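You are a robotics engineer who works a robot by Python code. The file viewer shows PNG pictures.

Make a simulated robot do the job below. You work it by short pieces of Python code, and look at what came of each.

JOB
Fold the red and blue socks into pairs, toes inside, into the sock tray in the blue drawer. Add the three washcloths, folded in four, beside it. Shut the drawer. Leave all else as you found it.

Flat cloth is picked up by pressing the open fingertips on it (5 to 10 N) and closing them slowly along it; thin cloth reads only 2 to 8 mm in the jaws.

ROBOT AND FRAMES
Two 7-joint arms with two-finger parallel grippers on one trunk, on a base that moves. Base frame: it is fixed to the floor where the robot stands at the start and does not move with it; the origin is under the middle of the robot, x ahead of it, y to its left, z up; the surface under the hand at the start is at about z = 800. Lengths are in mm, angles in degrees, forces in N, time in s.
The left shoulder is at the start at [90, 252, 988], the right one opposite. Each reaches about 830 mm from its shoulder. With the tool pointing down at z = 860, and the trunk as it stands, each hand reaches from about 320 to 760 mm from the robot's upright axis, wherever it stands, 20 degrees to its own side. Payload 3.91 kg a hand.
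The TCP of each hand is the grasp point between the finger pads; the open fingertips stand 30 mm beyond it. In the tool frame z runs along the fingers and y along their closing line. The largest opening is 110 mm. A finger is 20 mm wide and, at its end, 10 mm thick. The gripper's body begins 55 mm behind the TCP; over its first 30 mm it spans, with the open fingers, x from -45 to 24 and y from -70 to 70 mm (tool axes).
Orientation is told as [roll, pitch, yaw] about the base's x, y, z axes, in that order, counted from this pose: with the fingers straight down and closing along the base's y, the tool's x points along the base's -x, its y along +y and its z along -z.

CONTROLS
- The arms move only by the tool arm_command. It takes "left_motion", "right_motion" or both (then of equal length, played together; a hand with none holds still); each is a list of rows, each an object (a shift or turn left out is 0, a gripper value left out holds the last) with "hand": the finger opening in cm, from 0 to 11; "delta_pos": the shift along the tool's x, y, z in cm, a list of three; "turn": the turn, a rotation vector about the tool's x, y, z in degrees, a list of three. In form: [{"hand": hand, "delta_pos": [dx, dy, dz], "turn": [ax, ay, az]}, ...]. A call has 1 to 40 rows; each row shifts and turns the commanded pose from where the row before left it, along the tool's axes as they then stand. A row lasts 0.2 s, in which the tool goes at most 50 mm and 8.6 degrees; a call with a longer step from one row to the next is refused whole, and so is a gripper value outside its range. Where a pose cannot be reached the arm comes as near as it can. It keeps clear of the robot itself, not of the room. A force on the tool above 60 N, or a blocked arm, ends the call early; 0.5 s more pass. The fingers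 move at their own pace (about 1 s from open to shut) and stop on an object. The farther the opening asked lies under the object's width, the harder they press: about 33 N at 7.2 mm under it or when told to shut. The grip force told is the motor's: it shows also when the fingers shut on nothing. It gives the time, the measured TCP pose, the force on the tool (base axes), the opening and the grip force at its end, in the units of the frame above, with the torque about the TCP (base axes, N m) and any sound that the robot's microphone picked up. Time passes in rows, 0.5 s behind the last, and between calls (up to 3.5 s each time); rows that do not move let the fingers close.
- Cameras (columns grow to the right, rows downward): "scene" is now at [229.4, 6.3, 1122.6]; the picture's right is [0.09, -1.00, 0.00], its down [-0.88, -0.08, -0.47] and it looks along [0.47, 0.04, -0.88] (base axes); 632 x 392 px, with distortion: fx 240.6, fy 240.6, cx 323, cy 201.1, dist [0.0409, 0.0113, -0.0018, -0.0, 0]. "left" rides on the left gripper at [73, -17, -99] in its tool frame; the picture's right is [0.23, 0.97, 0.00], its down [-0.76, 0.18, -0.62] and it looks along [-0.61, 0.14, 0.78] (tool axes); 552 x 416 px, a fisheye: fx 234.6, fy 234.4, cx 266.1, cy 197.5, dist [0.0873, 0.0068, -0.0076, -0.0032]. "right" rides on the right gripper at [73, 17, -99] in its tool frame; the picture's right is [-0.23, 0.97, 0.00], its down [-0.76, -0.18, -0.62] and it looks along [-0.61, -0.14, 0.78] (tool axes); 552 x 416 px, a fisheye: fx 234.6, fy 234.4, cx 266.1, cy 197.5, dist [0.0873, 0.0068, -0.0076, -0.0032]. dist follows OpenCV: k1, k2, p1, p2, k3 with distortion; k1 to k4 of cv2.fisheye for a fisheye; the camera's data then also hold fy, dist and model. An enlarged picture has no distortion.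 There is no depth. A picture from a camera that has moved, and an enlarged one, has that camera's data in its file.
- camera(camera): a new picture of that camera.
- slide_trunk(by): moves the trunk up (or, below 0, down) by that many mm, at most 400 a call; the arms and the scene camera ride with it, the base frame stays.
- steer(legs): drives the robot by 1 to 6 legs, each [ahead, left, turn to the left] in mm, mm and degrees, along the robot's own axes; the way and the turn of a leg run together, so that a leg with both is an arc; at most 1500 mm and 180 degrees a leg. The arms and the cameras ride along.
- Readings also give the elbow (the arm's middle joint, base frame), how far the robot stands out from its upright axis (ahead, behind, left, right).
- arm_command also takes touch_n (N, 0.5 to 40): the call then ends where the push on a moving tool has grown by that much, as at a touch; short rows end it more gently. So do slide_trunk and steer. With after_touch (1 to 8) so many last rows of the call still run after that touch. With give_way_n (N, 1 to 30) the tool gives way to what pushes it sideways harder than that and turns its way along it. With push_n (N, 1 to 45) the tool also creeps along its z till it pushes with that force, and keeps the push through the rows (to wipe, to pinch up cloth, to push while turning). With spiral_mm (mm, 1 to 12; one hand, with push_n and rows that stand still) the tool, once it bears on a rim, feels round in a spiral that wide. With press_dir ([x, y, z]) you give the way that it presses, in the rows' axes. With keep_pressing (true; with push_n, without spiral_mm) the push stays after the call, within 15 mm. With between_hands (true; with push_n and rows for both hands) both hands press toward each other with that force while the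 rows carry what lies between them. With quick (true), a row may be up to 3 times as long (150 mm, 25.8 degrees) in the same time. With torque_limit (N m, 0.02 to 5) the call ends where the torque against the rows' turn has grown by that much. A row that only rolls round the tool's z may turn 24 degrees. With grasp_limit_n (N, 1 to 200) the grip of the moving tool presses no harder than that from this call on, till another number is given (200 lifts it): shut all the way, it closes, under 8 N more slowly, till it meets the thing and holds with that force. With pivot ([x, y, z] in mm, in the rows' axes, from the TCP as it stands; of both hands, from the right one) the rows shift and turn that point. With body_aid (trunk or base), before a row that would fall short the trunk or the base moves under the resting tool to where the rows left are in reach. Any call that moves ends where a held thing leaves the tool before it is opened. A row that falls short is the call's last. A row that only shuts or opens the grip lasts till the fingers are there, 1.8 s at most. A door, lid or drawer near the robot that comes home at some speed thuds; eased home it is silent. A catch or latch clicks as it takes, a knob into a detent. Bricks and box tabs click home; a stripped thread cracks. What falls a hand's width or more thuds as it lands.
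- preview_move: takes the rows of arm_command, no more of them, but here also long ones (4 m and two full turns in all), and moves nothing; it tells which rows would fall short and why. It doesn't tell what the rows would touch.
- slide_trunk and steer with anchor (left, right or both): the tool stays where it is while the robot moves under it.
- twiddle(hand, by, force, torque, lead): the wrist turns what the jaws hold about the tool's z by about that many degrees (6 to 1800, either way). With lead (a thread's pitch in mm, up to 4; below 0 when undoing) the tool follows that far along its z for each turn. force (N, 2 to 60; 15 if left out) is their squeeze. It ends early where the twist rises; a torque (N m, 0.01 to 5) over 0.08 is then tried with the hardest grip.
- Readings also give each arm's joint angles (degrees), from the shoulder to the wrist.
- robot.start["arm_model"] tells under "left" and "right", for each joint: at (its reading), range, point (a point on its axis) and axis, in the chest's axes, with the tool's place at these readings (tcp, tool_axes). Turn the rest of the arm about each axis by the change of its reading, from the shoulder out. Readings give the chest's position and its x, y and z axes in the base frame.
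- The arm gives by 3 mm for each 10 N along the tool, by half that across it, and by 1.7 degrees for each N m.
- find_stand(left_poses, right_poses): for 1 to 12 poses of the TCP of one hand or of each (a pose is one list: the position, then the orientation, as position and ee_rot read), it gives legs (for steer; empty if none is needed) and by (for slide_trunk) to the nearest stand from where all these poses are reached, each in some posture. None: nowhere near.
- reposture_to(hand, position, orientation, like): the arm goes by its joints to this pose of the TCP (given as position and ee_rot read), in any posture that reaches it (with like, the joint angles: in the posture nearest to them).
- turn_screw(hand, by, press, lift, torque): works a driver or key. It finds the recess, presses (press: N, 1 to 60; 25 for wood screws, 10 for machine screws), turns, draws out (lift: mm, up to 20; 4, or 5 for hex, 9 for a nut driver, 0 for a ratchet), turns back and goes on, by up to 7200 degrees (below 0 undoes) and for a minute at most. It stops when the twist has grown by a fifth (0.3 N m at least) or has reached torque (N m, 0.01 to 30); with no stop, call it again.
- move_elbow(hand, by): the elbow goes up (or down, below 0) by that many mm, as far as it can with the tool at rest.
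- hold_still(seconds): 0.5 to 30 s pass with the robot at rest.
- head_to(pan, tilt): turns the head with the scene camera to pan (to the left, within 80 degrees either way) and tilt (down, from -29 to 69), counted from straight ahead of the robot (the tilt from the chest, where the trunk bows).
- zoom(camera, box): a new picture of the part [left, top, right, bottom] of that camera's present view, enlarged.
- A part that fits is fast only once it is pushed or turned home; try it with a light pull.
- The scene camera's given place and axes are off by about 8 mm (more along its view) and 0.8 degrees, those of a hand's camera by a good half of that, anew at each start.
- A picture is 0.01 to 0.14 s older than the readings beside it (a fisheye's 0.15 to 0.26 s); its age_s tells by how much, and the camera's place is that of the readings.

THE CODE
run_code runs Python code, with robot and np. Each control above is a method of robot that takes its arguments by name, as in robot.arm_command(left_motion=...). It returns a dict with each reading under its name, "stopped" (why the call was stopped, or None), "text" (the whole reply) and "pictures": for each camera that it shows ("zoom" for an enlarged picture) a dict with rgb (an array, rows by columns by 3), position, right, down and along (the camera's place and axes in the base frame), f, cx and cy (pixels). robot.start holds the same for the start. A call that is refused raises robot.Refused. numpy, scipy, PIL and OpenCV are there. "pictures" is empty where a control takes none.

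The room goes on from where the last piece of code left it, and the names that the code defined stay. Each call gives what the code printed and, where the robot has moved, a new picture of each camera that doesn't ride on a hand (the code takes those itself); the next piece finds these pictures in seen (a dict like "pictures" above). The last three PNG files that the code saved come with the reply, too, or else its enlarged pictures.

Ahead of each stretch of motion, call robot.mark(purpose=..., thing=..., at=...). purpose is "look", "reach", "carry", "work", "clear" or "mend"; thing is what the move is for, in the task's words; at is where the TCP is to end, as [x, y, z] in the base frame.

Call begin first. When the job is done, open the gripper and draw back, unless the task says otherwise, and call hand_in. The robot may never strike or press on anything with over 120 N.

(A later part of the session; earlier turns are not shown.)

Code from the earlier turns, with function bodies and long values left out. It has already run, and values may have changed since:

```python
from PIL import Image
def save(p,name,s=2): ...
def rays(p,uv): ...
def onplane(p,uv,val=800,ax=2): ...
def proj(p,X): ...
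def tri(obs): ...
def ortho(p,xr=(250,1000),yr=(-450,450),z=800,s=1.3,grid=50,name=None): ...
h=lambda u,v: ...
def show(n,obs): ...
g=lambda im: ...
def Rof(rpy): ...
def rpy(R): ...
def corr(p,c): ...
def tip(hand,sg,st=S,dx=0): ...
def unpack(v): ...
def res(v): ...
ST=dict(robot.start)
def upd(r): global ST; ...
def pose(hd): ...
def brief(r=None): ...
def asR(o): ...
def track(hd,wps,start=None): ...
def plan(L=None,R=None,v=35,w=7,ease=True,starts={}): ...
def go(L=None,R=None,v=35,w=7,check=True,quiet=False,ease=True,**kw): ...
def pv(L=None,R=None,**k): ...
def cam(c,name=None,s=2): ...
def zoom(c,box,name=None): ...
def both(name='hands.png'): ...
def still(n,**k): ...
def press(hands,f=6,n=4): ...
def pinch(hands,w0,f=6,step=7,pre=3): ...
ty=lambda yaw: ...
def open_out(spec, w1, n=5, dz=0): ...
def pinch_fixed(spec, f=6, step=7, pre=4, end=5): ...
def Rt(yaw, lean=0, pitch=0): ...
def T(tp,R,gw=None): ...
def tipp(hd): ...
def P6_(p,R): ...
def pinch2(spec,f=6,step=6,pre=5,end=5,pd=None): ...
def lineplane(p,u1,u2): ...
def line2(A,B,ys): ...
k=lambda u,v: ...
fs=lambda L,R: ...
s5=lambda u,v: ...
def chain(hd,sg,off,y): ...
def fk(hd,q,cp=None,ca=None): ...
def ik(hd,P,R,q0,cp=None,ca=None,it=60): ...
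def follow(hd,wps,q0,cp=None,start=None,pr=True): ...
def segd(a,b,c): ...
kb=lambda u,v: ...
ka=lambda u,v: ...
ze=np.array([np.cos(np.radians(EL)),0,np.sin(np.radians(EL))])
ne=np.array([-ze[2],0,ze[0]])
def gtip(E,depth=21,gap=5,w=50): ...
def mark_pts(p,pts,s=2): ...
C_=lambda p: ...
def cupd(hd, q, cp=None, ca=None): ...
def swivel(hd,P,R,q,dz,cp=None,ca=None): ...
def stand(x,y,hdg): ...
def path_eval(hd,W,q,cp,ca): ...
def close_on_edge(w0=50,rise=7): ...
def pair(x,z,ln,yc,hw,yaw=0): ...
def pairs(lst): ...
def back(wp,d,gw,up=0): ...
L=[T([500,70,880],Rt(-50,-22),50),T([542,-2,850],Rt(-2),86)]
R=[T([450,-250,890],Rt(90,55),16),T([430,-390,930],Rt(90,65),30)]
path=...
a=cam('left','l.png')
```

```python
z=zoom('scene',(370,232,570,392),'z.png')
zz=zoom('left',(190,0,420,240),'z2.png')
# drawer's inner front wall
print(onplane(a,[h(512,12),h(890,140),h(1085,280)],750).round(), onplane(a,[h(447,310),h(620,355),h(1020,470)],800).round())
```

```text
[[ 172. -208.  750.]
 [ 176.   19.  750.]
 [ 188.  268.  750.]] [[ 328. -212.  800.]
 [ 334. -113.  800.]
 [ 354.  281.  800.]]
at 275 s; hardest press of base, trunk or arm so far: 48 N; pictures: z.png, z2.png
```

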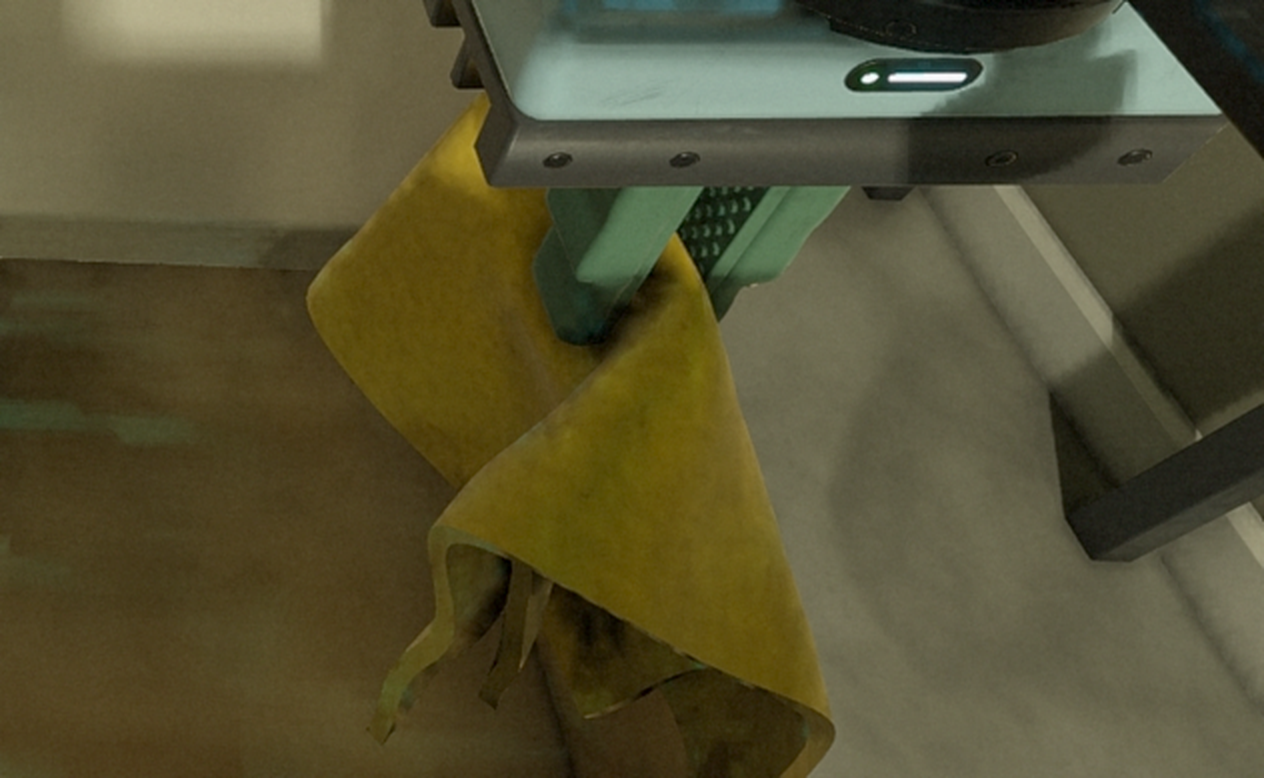

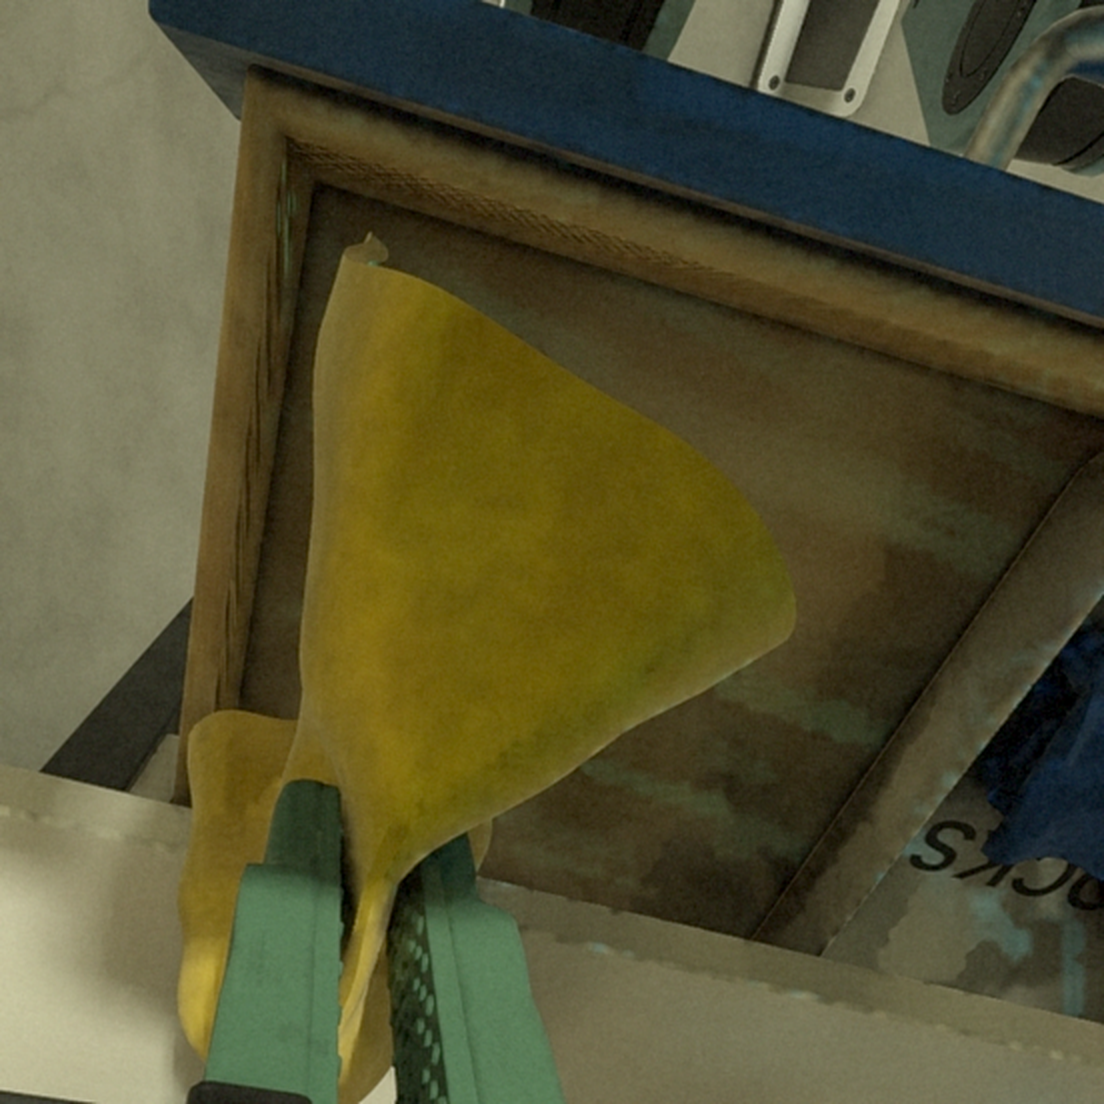

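```python
path=[T([266,-160,805],Rt(-2,14),None),T([266,-154,768],Rt(-2,22),None),T([267,-125,748],Rt(-2,30),None),T([268,-95,725],Rt(-2,37),None),T([269,-70,700],Rt(-2,42),None)]
pv(L=path)
robot.mark(purpose='carry',thing='yellow washcloth',at=[269,-50,722])
r=go(L=path,v=[25,18,14,14,12])
a=cam('left','l.png'); ps=cam('scene','s.png')
```

```text
9 rows: every row is in reach
t 278.7 stopped: None base [-111.4, 0.5, -0.3] chest [-37.7, -0.3, 999.6]
  left [270.0, -50.8, 721.5] [-42.1, -0.2, -1.9] F [0.0, -0.6, 0.2] w 10.1 gf 31.4 elb [294.0, 362.1, 979.1] q [127, 24, -115, 122, 65, -28, 107]
  right [401.4, -390.2, 942.4] [-64.7, 0.0, 89.7] F [-0.4, 0.3, -0.7] w 30.1 gf 0.1 elb [-6.0, -586.1, 992.1] q [125, 92, -81, 138, 43, -54, -28]
  >> left joints allow a turn about the tool's z of: [360.0, -130.0]
  >> hardest press of base, trunk or arm so far: 48 N
  >> stops so far: 1
at 279 s; hardest press of base, trunk or arm so far: 48 N; pictures: scene, l.png, s.png
```

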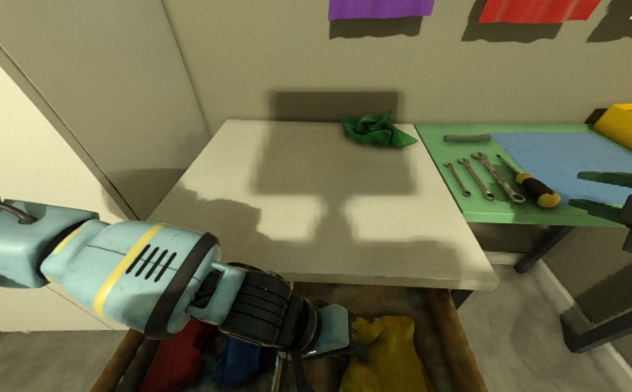

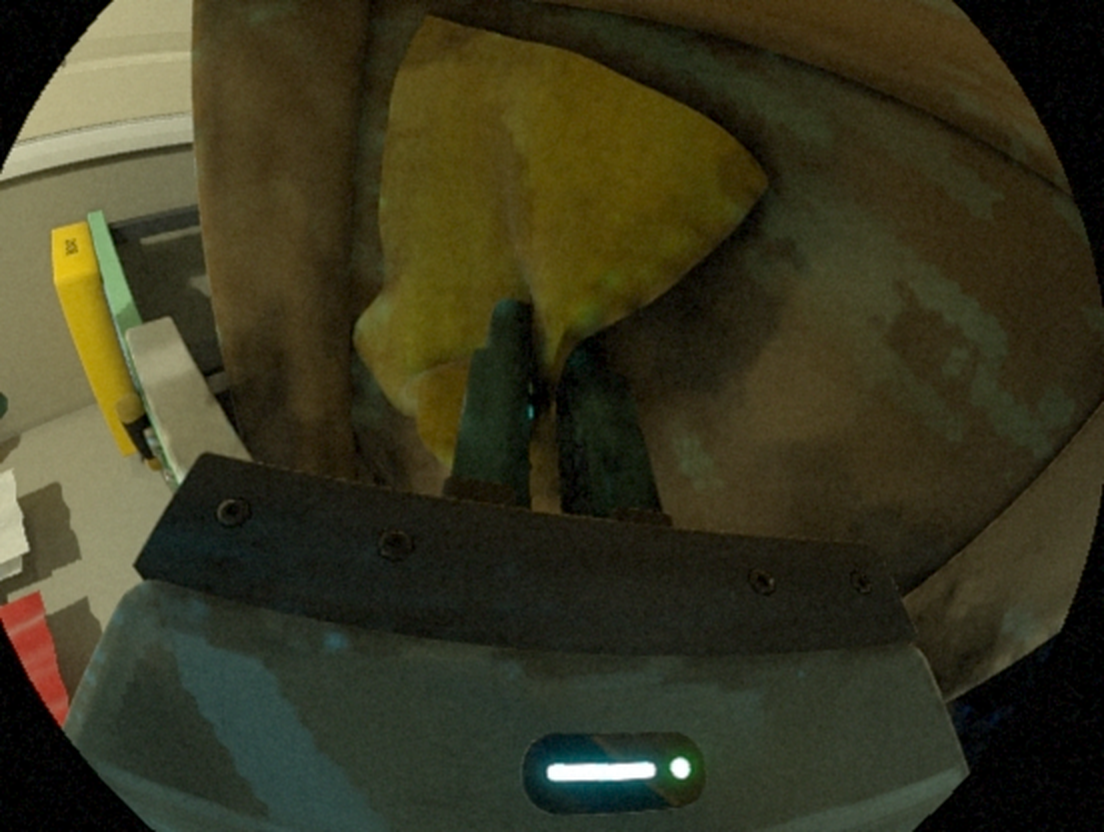

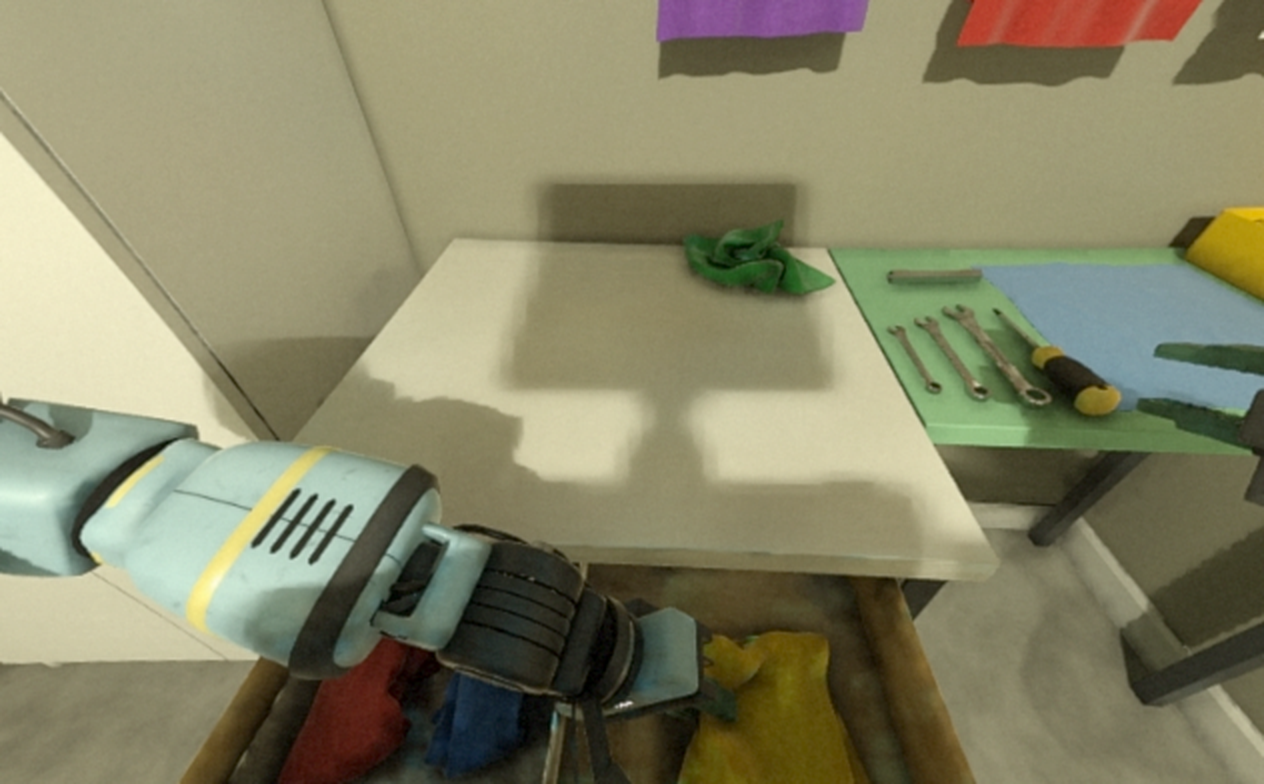

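```python
def bright(p,name,gam=0.6,s=2):
    im=p['rgb'].astype(float); im=np.clip(im/np.percentile(im,99.5),0,1)**gam*255
    Image.fromarray(im.astype(np.uint8)).resize((im.shape[1]*s,im.shape[0]*s),Image.LANCZOS).save(name)
z=zoom('scene',(320,295,470,392)); bright(z,'z.png')
z2=zoom('left',(160,0,410,260)); bright(z2,'z2.png')
ortho(a,(160,400),(-240,80),690,2.5,20,'o1.png');
```

```text
at 279 s; hardest press of base, trunk or arm so far: 48 N; pictures: z.png, z2.png, o1.png
```

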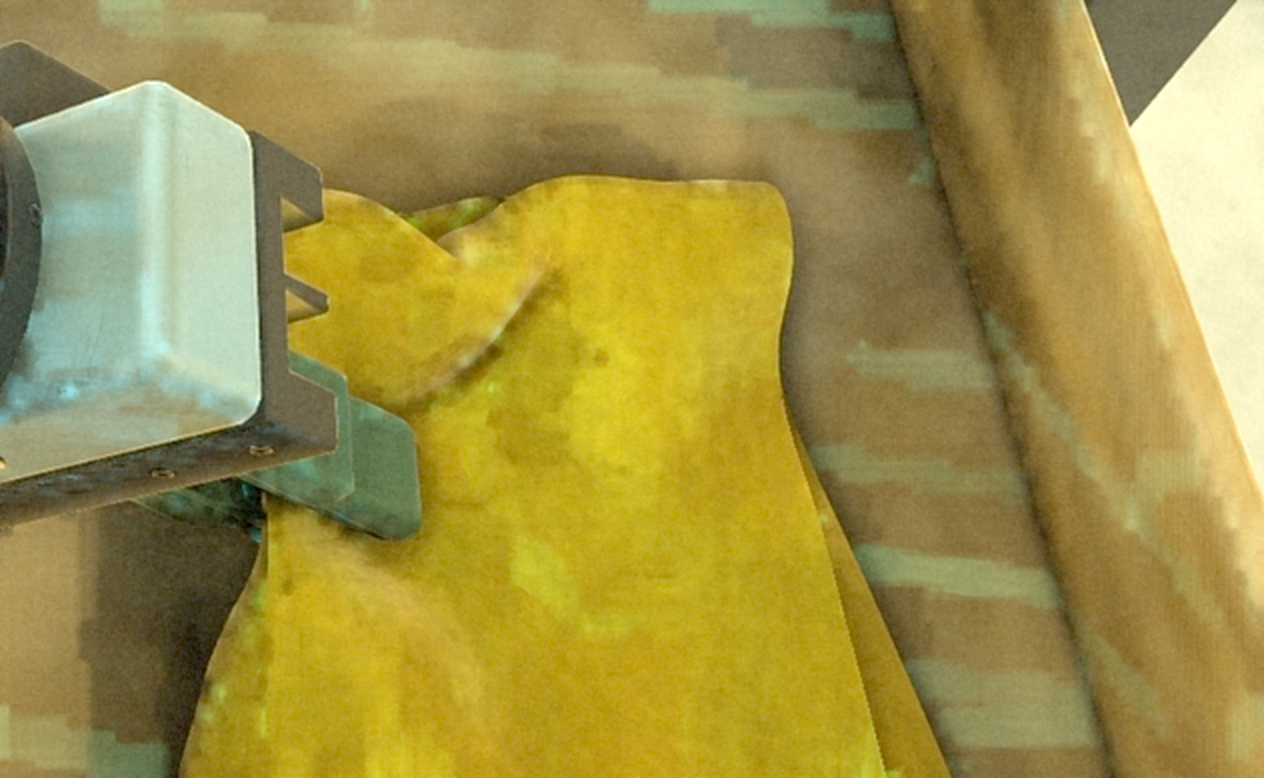

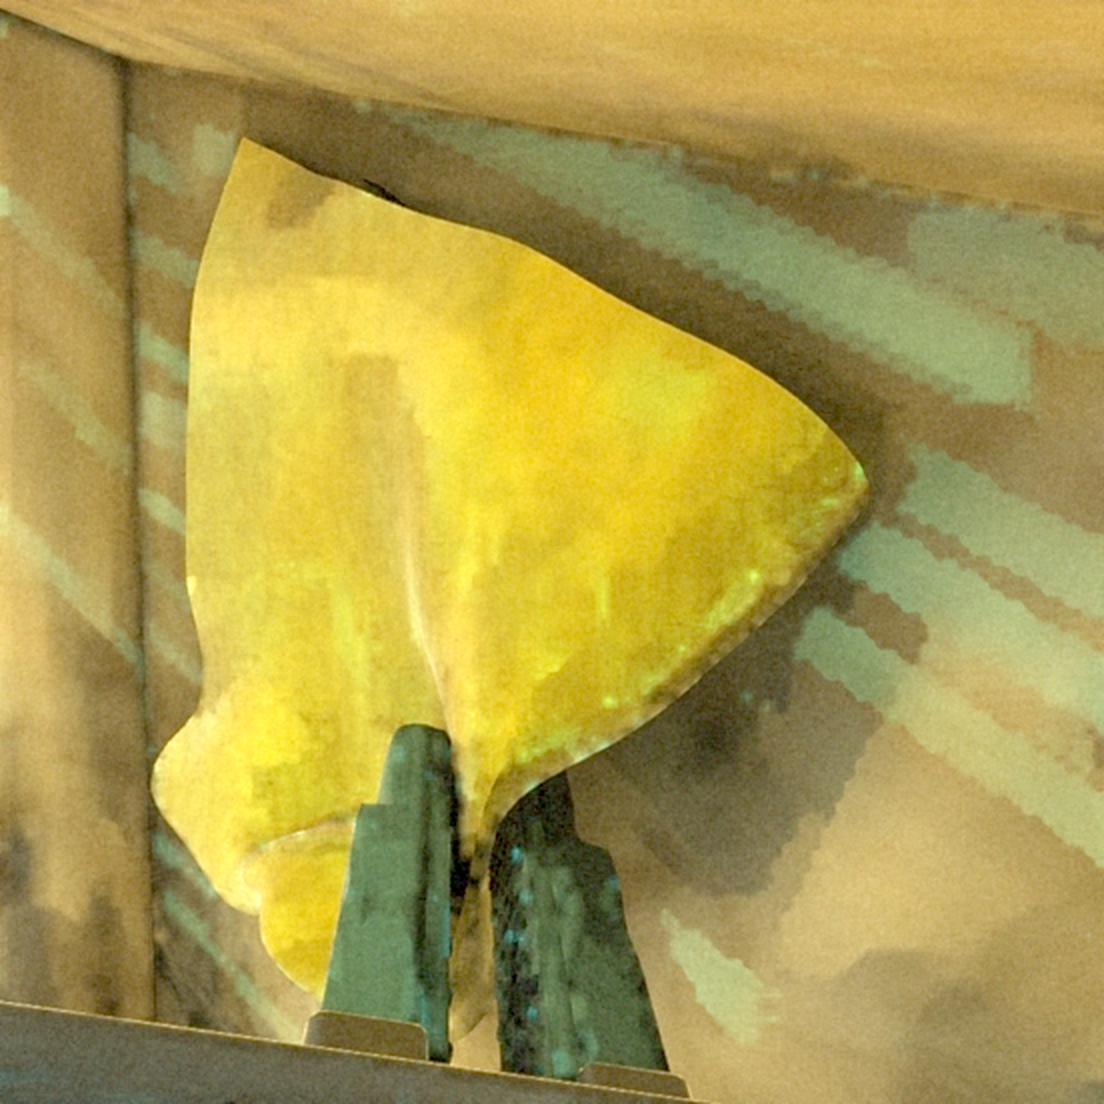

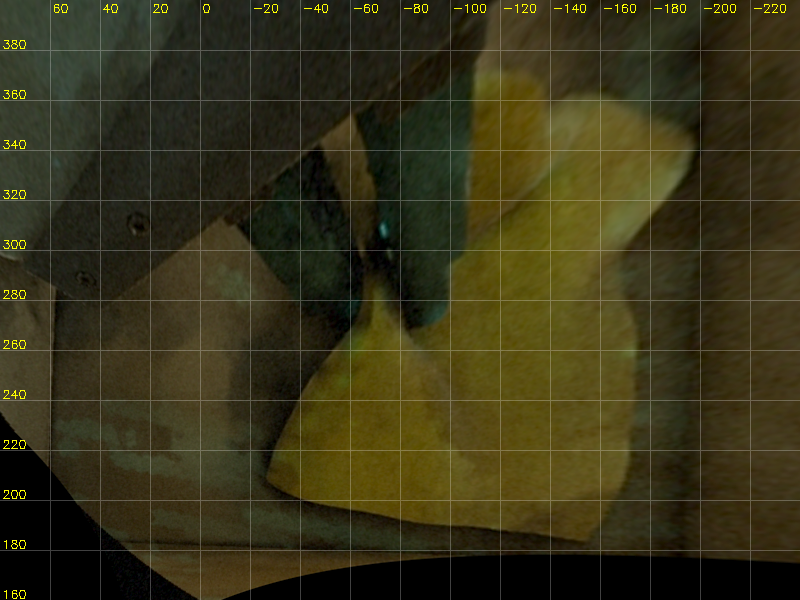

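```python
robot.mark(purpose='carry',thing='yellow washcloth',at=[271,-72,713])
R42=Rt(-2,42)
go(L=[T([271,-92,691],R42,None)],v=8,quiet=True,touch_n=6)
robot.mark(purpose='clear',thing='yellow washcloth',at=[268,20,830])
p,Rm=pose('left'); up=Rm.T@np.array([0,0,1.]); lf=Rm.T@np.array([0,1.,0])
rows=[{'hand':2.0,'delta_pos':(0.15*up).tolist()},{'hand':2.8,'delta_pos':(0.2*up).tolist()},{'hand':2.8},
      {'delta_pos':(0.8*lf+0.2*up).tolist()},{'delta_pos':(1.2*lf+0.5*up).tolist()},{'delta_pos':(1.4*lf+1.2*up).tolist()},{'delta_pos':(1.4*lf+2.2*up).tolist()},{'delta_pos':(1.2*lf+2.8*up).tolist()},{'delta_pos':(0.8*lf+2.5*up).tolist()}]
upd(robot.arm_command(left_motion=rows,touch_n=10)); brief()
a=cam('left'); bright(a,'l.png'); z=zoom('scene',(290,280,470,392)); bright(z,'z.png')
```

```text
t 287.1 stopped: None base [-111.4, 0.5, -0.3] chest [-37.9, -0.2, 999.9]
  left [271.8, -3.2, 811.9] [-42.2, -0.1, -1.9] F [-0.3, -0.4, -0.3] w 27.5 gf 0.0 elb [261.9, 417.0, 1050.0] q [141, 34, -113, 130, 88, -29, 93]
  right [401.4, -390.1, 942.5] [-64.7, 0.0, 89.7] F [-0.3, 0.1, -0.9] w 30.1 gf 0.0 elb [-6.0, -586.1, 992.1] q [125, 92, -81, 138, 42, -54, -28]
  >> left joints allow a turn about the tool's z of: [260.0, -140.0]
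  >> hardest press of base, trunk or arm so far: 48 N
  >> stops so far: 1
at 287 s; hardest press of base, trunk or arm so far: 48 N; pictures: scene, l.png, z.png
```

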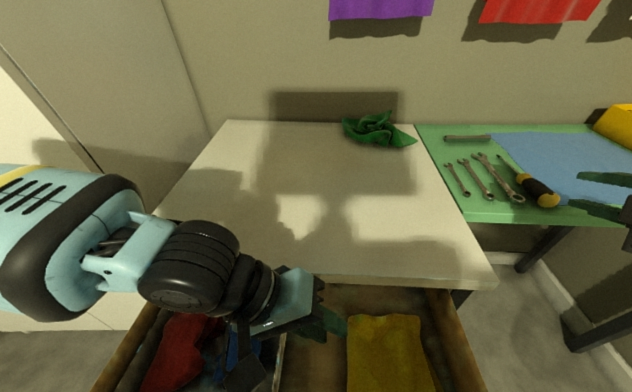

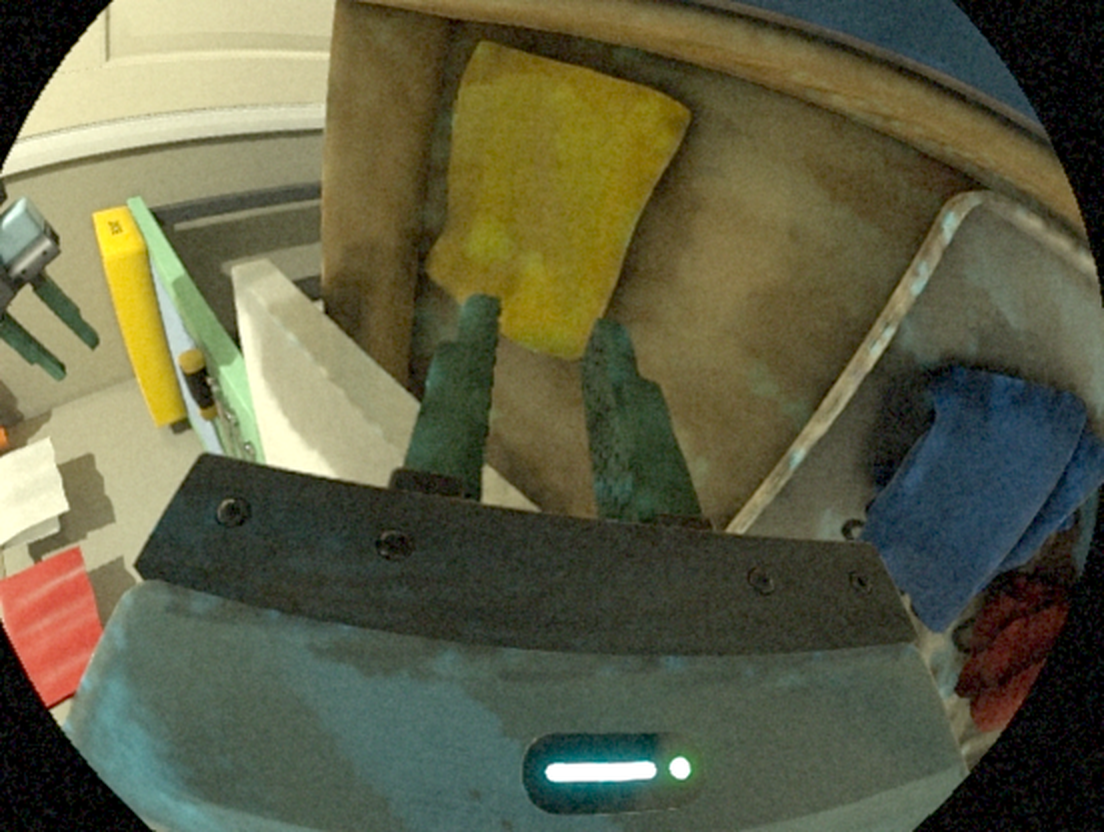

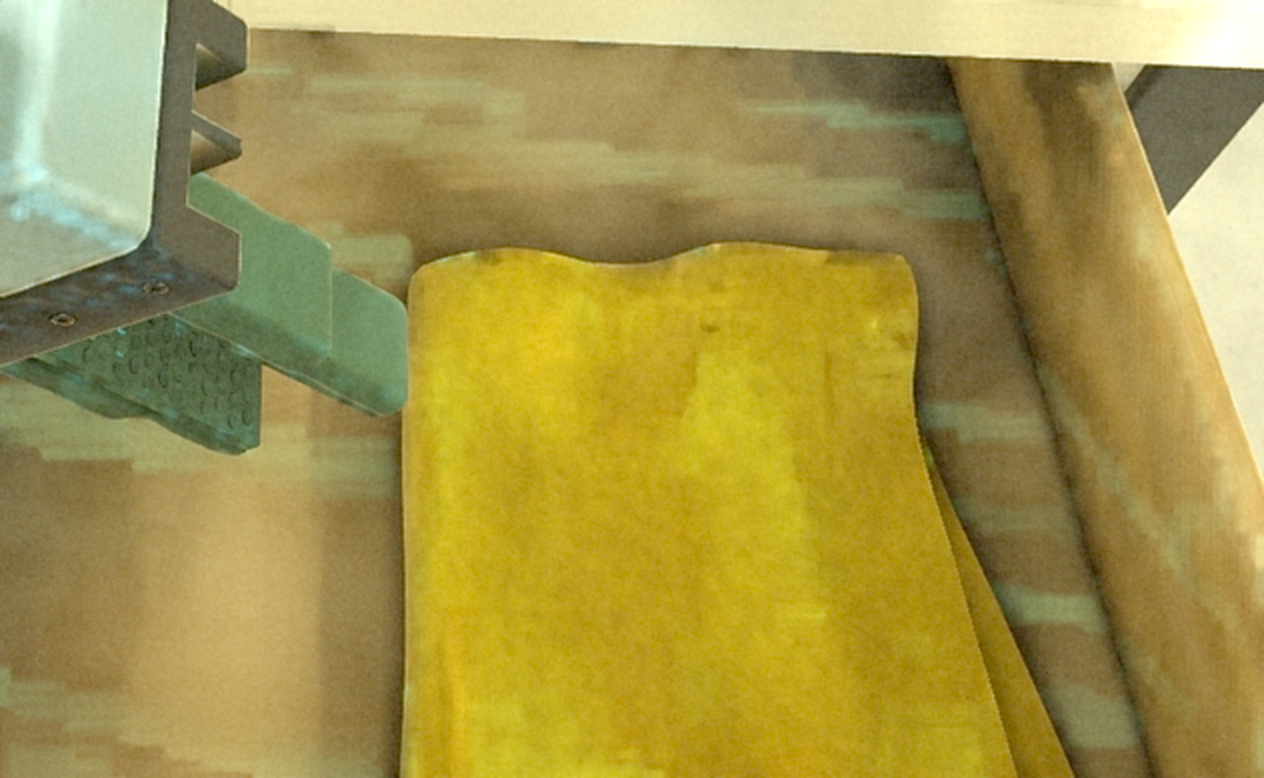

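```python
ortho(a,(160,400),(-240,80),690,2.5,20,'o1.png')
ps=cam('scene'); b=cam('right')
zs=zoom('scene',(315,0,445,60),'zs.png')
zr=zoom('right',(80,160,200,280),'zr.png')
print(robot.hold_still.__doc__ if False else '', {k:v for k,v in ST.items() if 'stand' in k or 'out' in k})
print(ze,ne)
```

```text
{'stands out': [550.0, 320.0, 490.0, 650.0], "left joints allow a turn about the tool's z of": [260.0, -140.0], "right joints allow a turn about the tool's z of": [200.0, -140.0], 'left hand out of reach, approached as far as the arm can': 'row 4 (row 4: the arm is stretched; short by 5.0 mm and 0.0 degrees)'}
[0.8 0.  0.6] [-0.6  0.   0.8]
at 287 s; hardest press of base, trunk or arm so far: 48 N; pictures: o1.png, zs.png, zr.png
```

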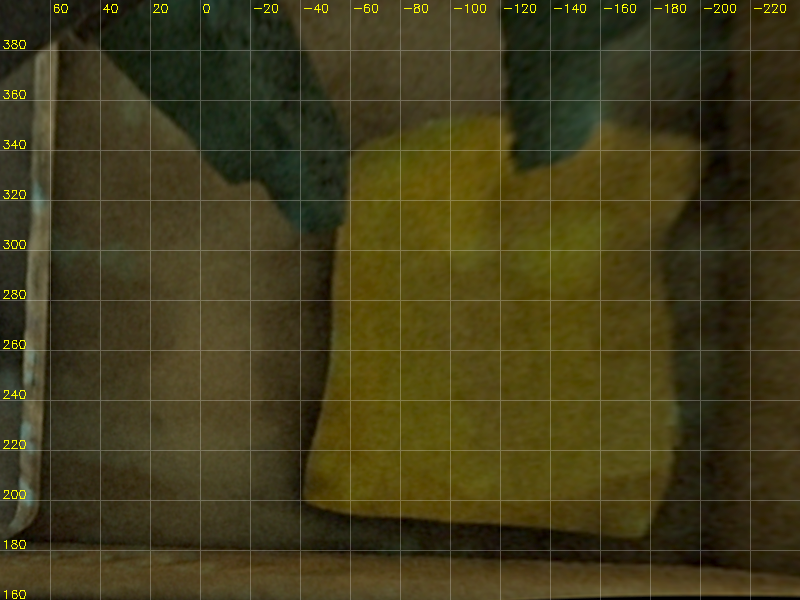

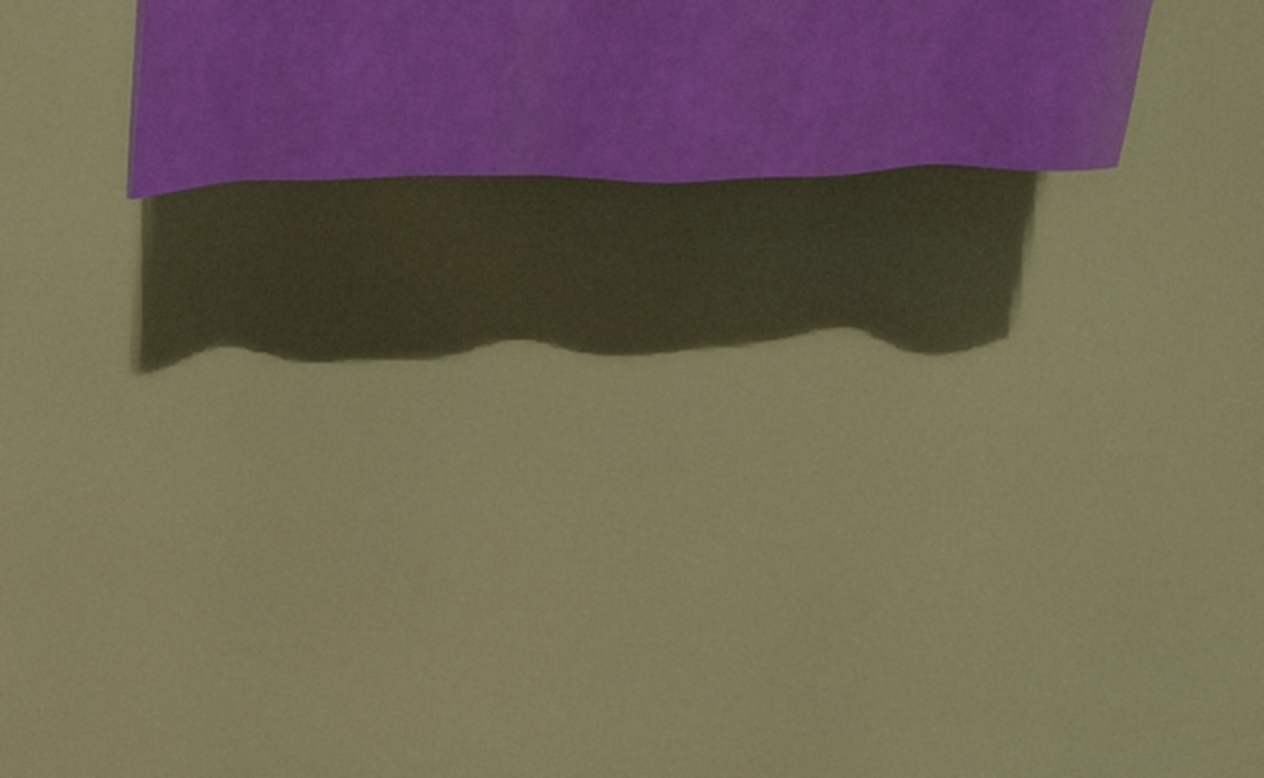

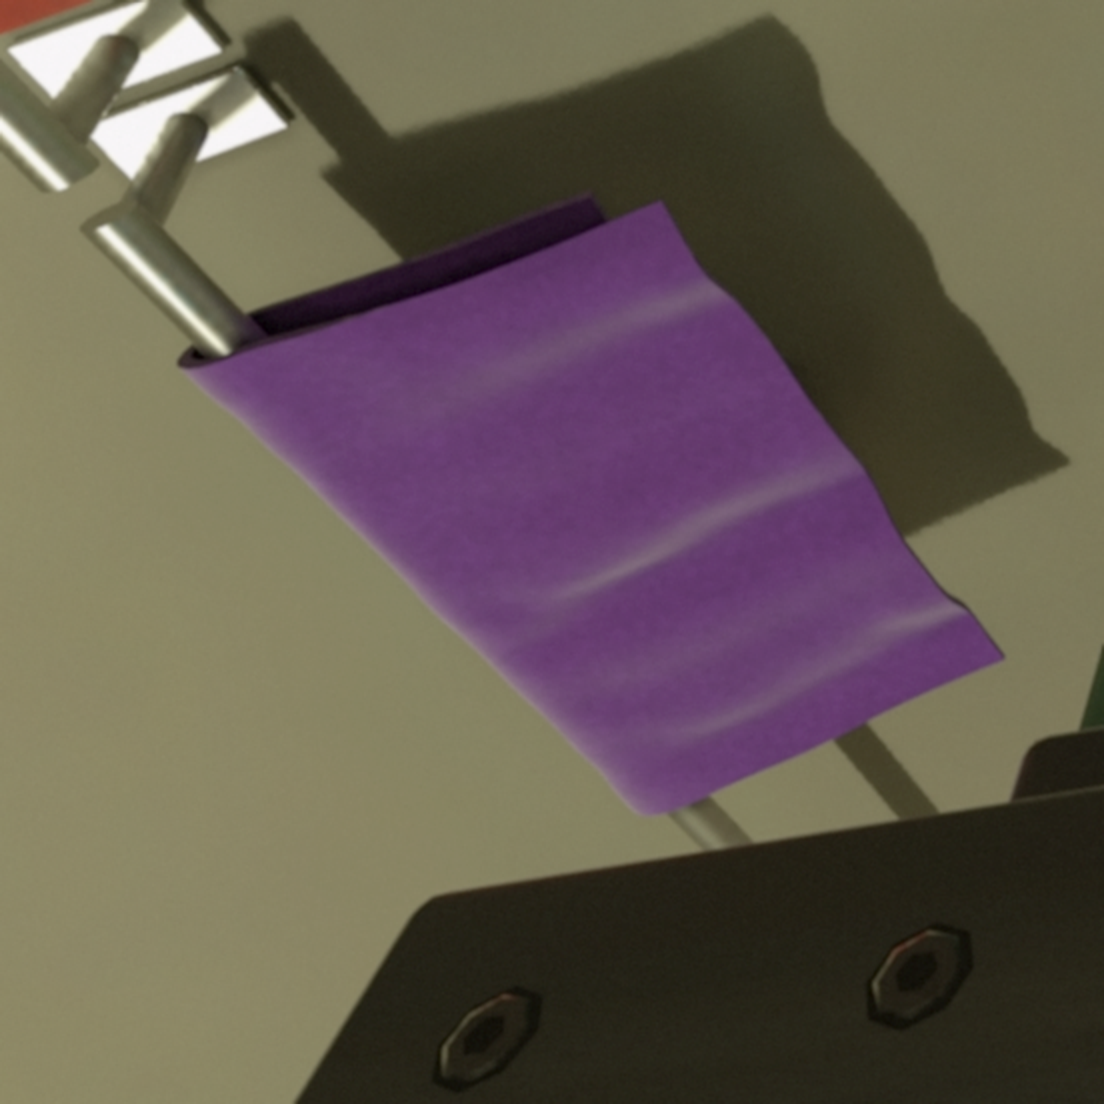

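```python
PL,e1=tri([(zs,h(128,197)),(zr,h(1003,657))]); PR,e2=tri([(zs,h(1118,166)),(zr,h(661,202))])
print(PL,e1,PR,e2)
RLg,RRg=Rt(-91,-128),Rt(89,128)
EL=PL+[0,-16,0]; ER=PR+[0,16,0]
print(fs([T(gtip(EL),RLg)[:2]],[T(gtip(ER),RRg)[:2]]))
```

```text
[ 861.9  -17.9 1092. ] [8.853152187707282, 4.42062110010514] [ 857.2 -257.3 1099.4] [7.278411266741346, 4.548543579133252]
legs: [[225.0, -75.0, 0.0]] by: 100.0
at 287 s; hardest press of base, trunk or arm so far: 48 N; pictures: scene
```

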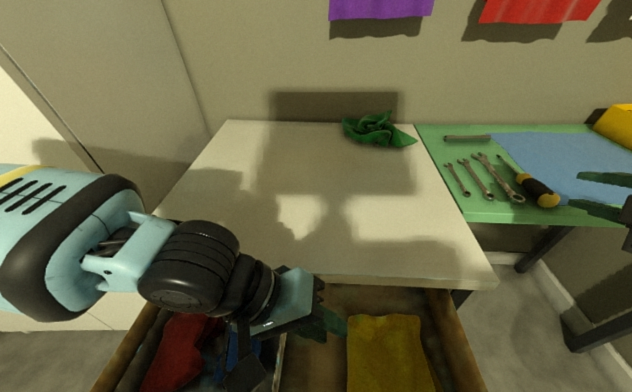

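```python
d=np.array([30+111.4,-137.5-0.5,0])
Lr=T(gtip(EL)-100*ze-d,RLg,50); Rr=T(gtip(ER)-100*ze-d,RRg,50)
Lw=[T([310,30,880],Rt(-15,20),35),T([470,100,960],Rt(-70,-45),45),Lr]
Rw=[T([450,-330,960],Rt(90,78),35),T([540,-210,1000],Rt(90,100),45),Rr]
pv(Lw,Rw)
qs={}
for hd,W in(('left',Lw),('right',Rw)):
    qs[hd]=follow(hd,W,ST[hd+'_joints'] if hd+'_joints' in ST else ST[[k for k in ST if k.startswith(hd) and 'joint' in k and 'allow' not in k][0]])[-1][0]
cp,ca=stand(30,-137,0)
for hd,E,Rg in(('left',EL,RLg),('right',ER,RRg)):
    for q,e in path_eval(hd,[T(gtip(E)+k*ze,Rg)[:2] for k in(-100,-50,0,25)],qs[hd],cp,ca):
        pts=fk(hd,q,cp,ca)[2]; print(hd,q.round(),round(e,1),'elb',pts[3].round(),'wr',pts[5].round(), round(cupd(hd,q,cp,ca)))
```

```text
29 rows: every row is in reach
   [312.7  39.9 908.2] [ 153.   31. -103.  115.  121.  -64.   62.] err 0.3 elbow [ 249.  399. 1117.]
   [450.1  92.7 981.2] [ 168.   18. -114.  109.   81.  -81.   17.] err 0.0 elbow [ 229.  330. 1195.]
   [ 622.3  104.5 1040.6] [ 152.    7. -145.   83.  -13.  -89.   57.] err 0.0 elbow [ 289.  272. 1109.]
   [ 420.7 -330.   966.2] [123.  82. -83. 141.  19. -61. -10.] err 0.1 elbow [  52. -578.  988.]
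   [ 510.5 -210.   994.8] [117.  52. -85. 125. -15. -73.   1.] err 0.3 elbow [ 205. -495.  955.]
   [ 617.6 -102.9 1048.1] [117.  23. -87.  84. -50. -69.  19.] err 0.3 elbow [ 292. -354.  940.]
left [ 152.    6. -145.   83.  -13.  -89.   57.] 0.0 elb [ 430.  134. 1108.] wr [614. -31. 924.] 263
left [ 151.    4. -144.   71.  -12.  -80.   58.] 0.1 elb [ 432.  124. 1104.] wr [653. -31. 954.] 273
left [ 148.    1. -144.   57.  -12.  -69.   60.] 0.0 elb [ 437.  106. 1090.] wr [693. -31. 985.] 288
left [ 146.   -1. -144.   47.  -12.  -62.   61.] 0.0 elb [ 440.   93. 1077.] wr [ 713.  -31. 1001.] 300
right [117.  23. -87.  84. -50. -69.  19.] 0.0 elb [ 434. -492.  941.] wr [ 609. -238.  931.] 626
right [121.  19. -86.  73. -49. -62.  23.] 0.0 elb [ 443. -468.  960.] wr [ 649. -238.  962.] 624
right [125.  13. -85.  58. -50. -55.  28.] 0.0 elb [ 450. -434.  980.] wr [ 688. -238.  993.] 621
right [126.   9. -85.  49. -51. -51.  33.] 0.0 elb [ 453. -411.  991.] wr [ 708. -238. 1008.] 620
at 287 s; hardest press of base, trunk or arm so far: 48 N; pictures: scene
```

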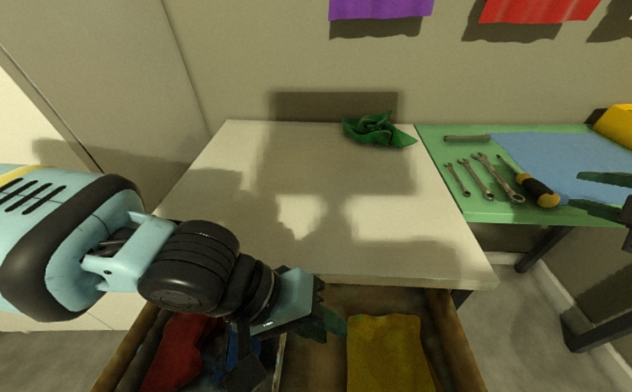

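```python
d=np.array([15+111.4,-137.5-0.5,0])
Lr=T(gtip(EL)-100*ze-d,RLg,50); Rr=T(gtip(ER)-100*ze-d,RRg,50)
Lw=[T([320,35,885],Rt(-20,15),35),T([490,100,965],Rt(-72,-55),45),Lr]
Rw=[T([460,-330,960],Rt(90,78),35),T([550,-205,1000],Rt(90,102),45),Rr]
robot.mark(purpose='reach',thing='purple washcloth',at=(Lr[0]+d).round().tolist())
r=go(Lw,Rw,v=40,w=8)
if r and not r['stopped']:
    upd(robot.steer(legs=[[float(d[0]+0.7),float(d[1]+0.7),0]])); brief()
a,b=both()
```

```text
t 292.8 stopped: None base [-111.4, 0.5, -0.3] chest [-37.9, -0.2, 999.6]
  left [637.8, 102.2, 1040.2] [128.1, 0.1, -91.0] F [-0.6, -0.1, 0.0] w 49.5 gf 0.1 elb [301.0, 316.9, 1046.9] q [140, 16, -124, 78, -30, -81, 43]
  right [633.1, -103.1, 1047.9] [-128.3, -0.2, 89.0] F [-0.2, 0.0, -1.1] w 50.2 gf 0.0 elb [294.9, -344.0, 939.2] q [117, 21, -86, 79, -51, -67, 21]
  >> left joints allow a turn about the tool's z of: [230.0, -150.0]
  >> right joints allow a turn about the tool's z of: [170.0, -230.0]
  >> hardest press of base, trunk or arm so far: 48 N
  >> stops so far: 1
t 295.1 stopped: None base [15.6, -140.7, -0.0] chest [88.9, -137.1, 999.6]
  left [764.8, -33.6, 1040.2] [128.0, 0.0, -90.9] F [-0.4, -0.3, -0.3] w 49.5 gf 0.1 elb [428.0, 181.2, 1046.9] q [140, 16, -124, 78, -30, -81, 43]
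  right [759.3, -239.5, 1047.8] [-128.3, -0.1, 89.1] F [-0.4, 0.3, -0.6] w 50.2 gf 0.0 elb [422.0, -481.1, 939.0] q [117, 21, -86, 79, -51, -67, 21]
  >> hardest press of base, trunk or arm so far: 48 N
  >> stops so far: 1
at 295 s; hardest press of base, trunk or arm so far: 48 N; pictures: scene, hands.png
```

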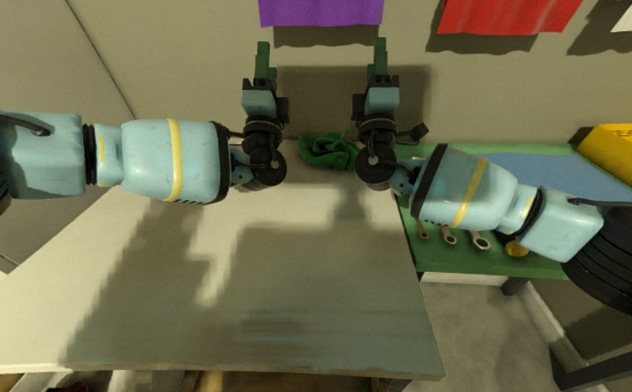

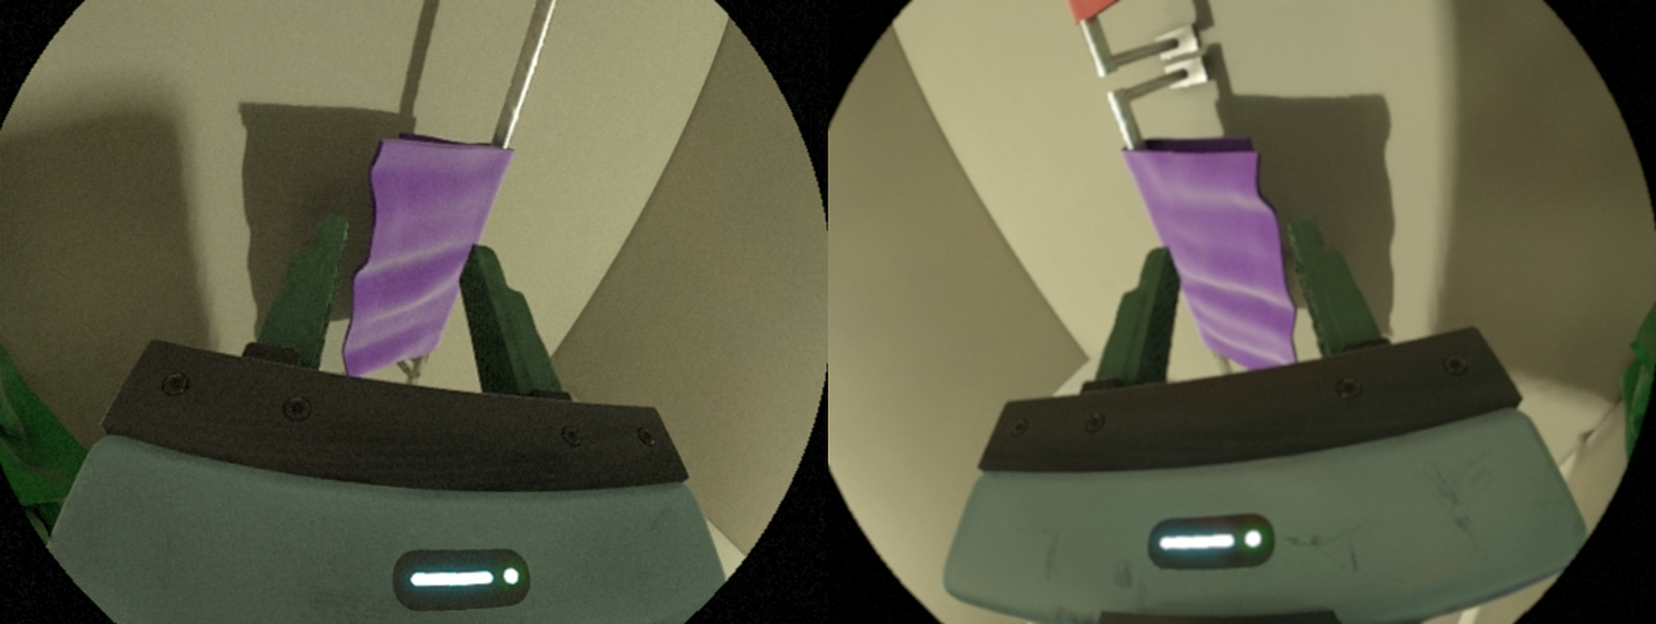

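```python
za=zoom('left',(195,70,355,270)); zb=zoom('right',(175,70,335,270))
g(np.hstack([za['rgb'],zb['rgb']])).resize((2*(za['rgb'].shape[1]+zb['rgb'].shape[1]),2*za['rgb'].shape[0]),Image.LANCZOS).save('zz.png')
print(za['rgb'].shape)
zs=zoom('scene',(240,0,410,60),'zs.png')
```

```text
(552, 552, 3)
at 295 s; hardest press of base, trunk or arm so far: 48 N; pictures: zs.png
```

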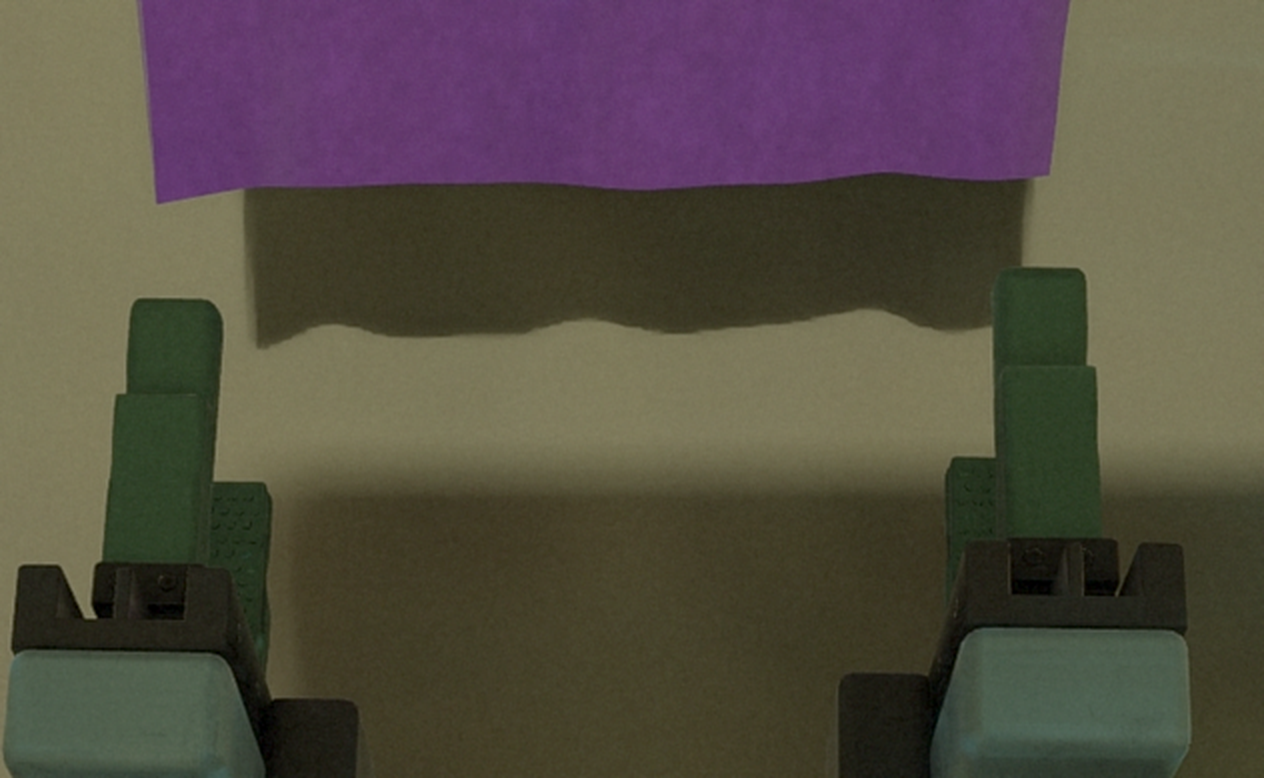

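View zz.png

```text
The path zz.png is not an absolute path, it should start with `/`. Maybe you meant /zz.png?
```

```python
import os; print(os.getcwd())
g(za['rgb']).resize((1104,1104),Image.LANCZOS).save('za.png'); g(zb['rgb']).resize((1104,1104),Image.LANCZOS).save('zb.png')
```

```text
/workdir/runs/start0
at 295 s; hardest press of base, trunk or arm so far: 48 N; pictures: za.png, zb.png
```

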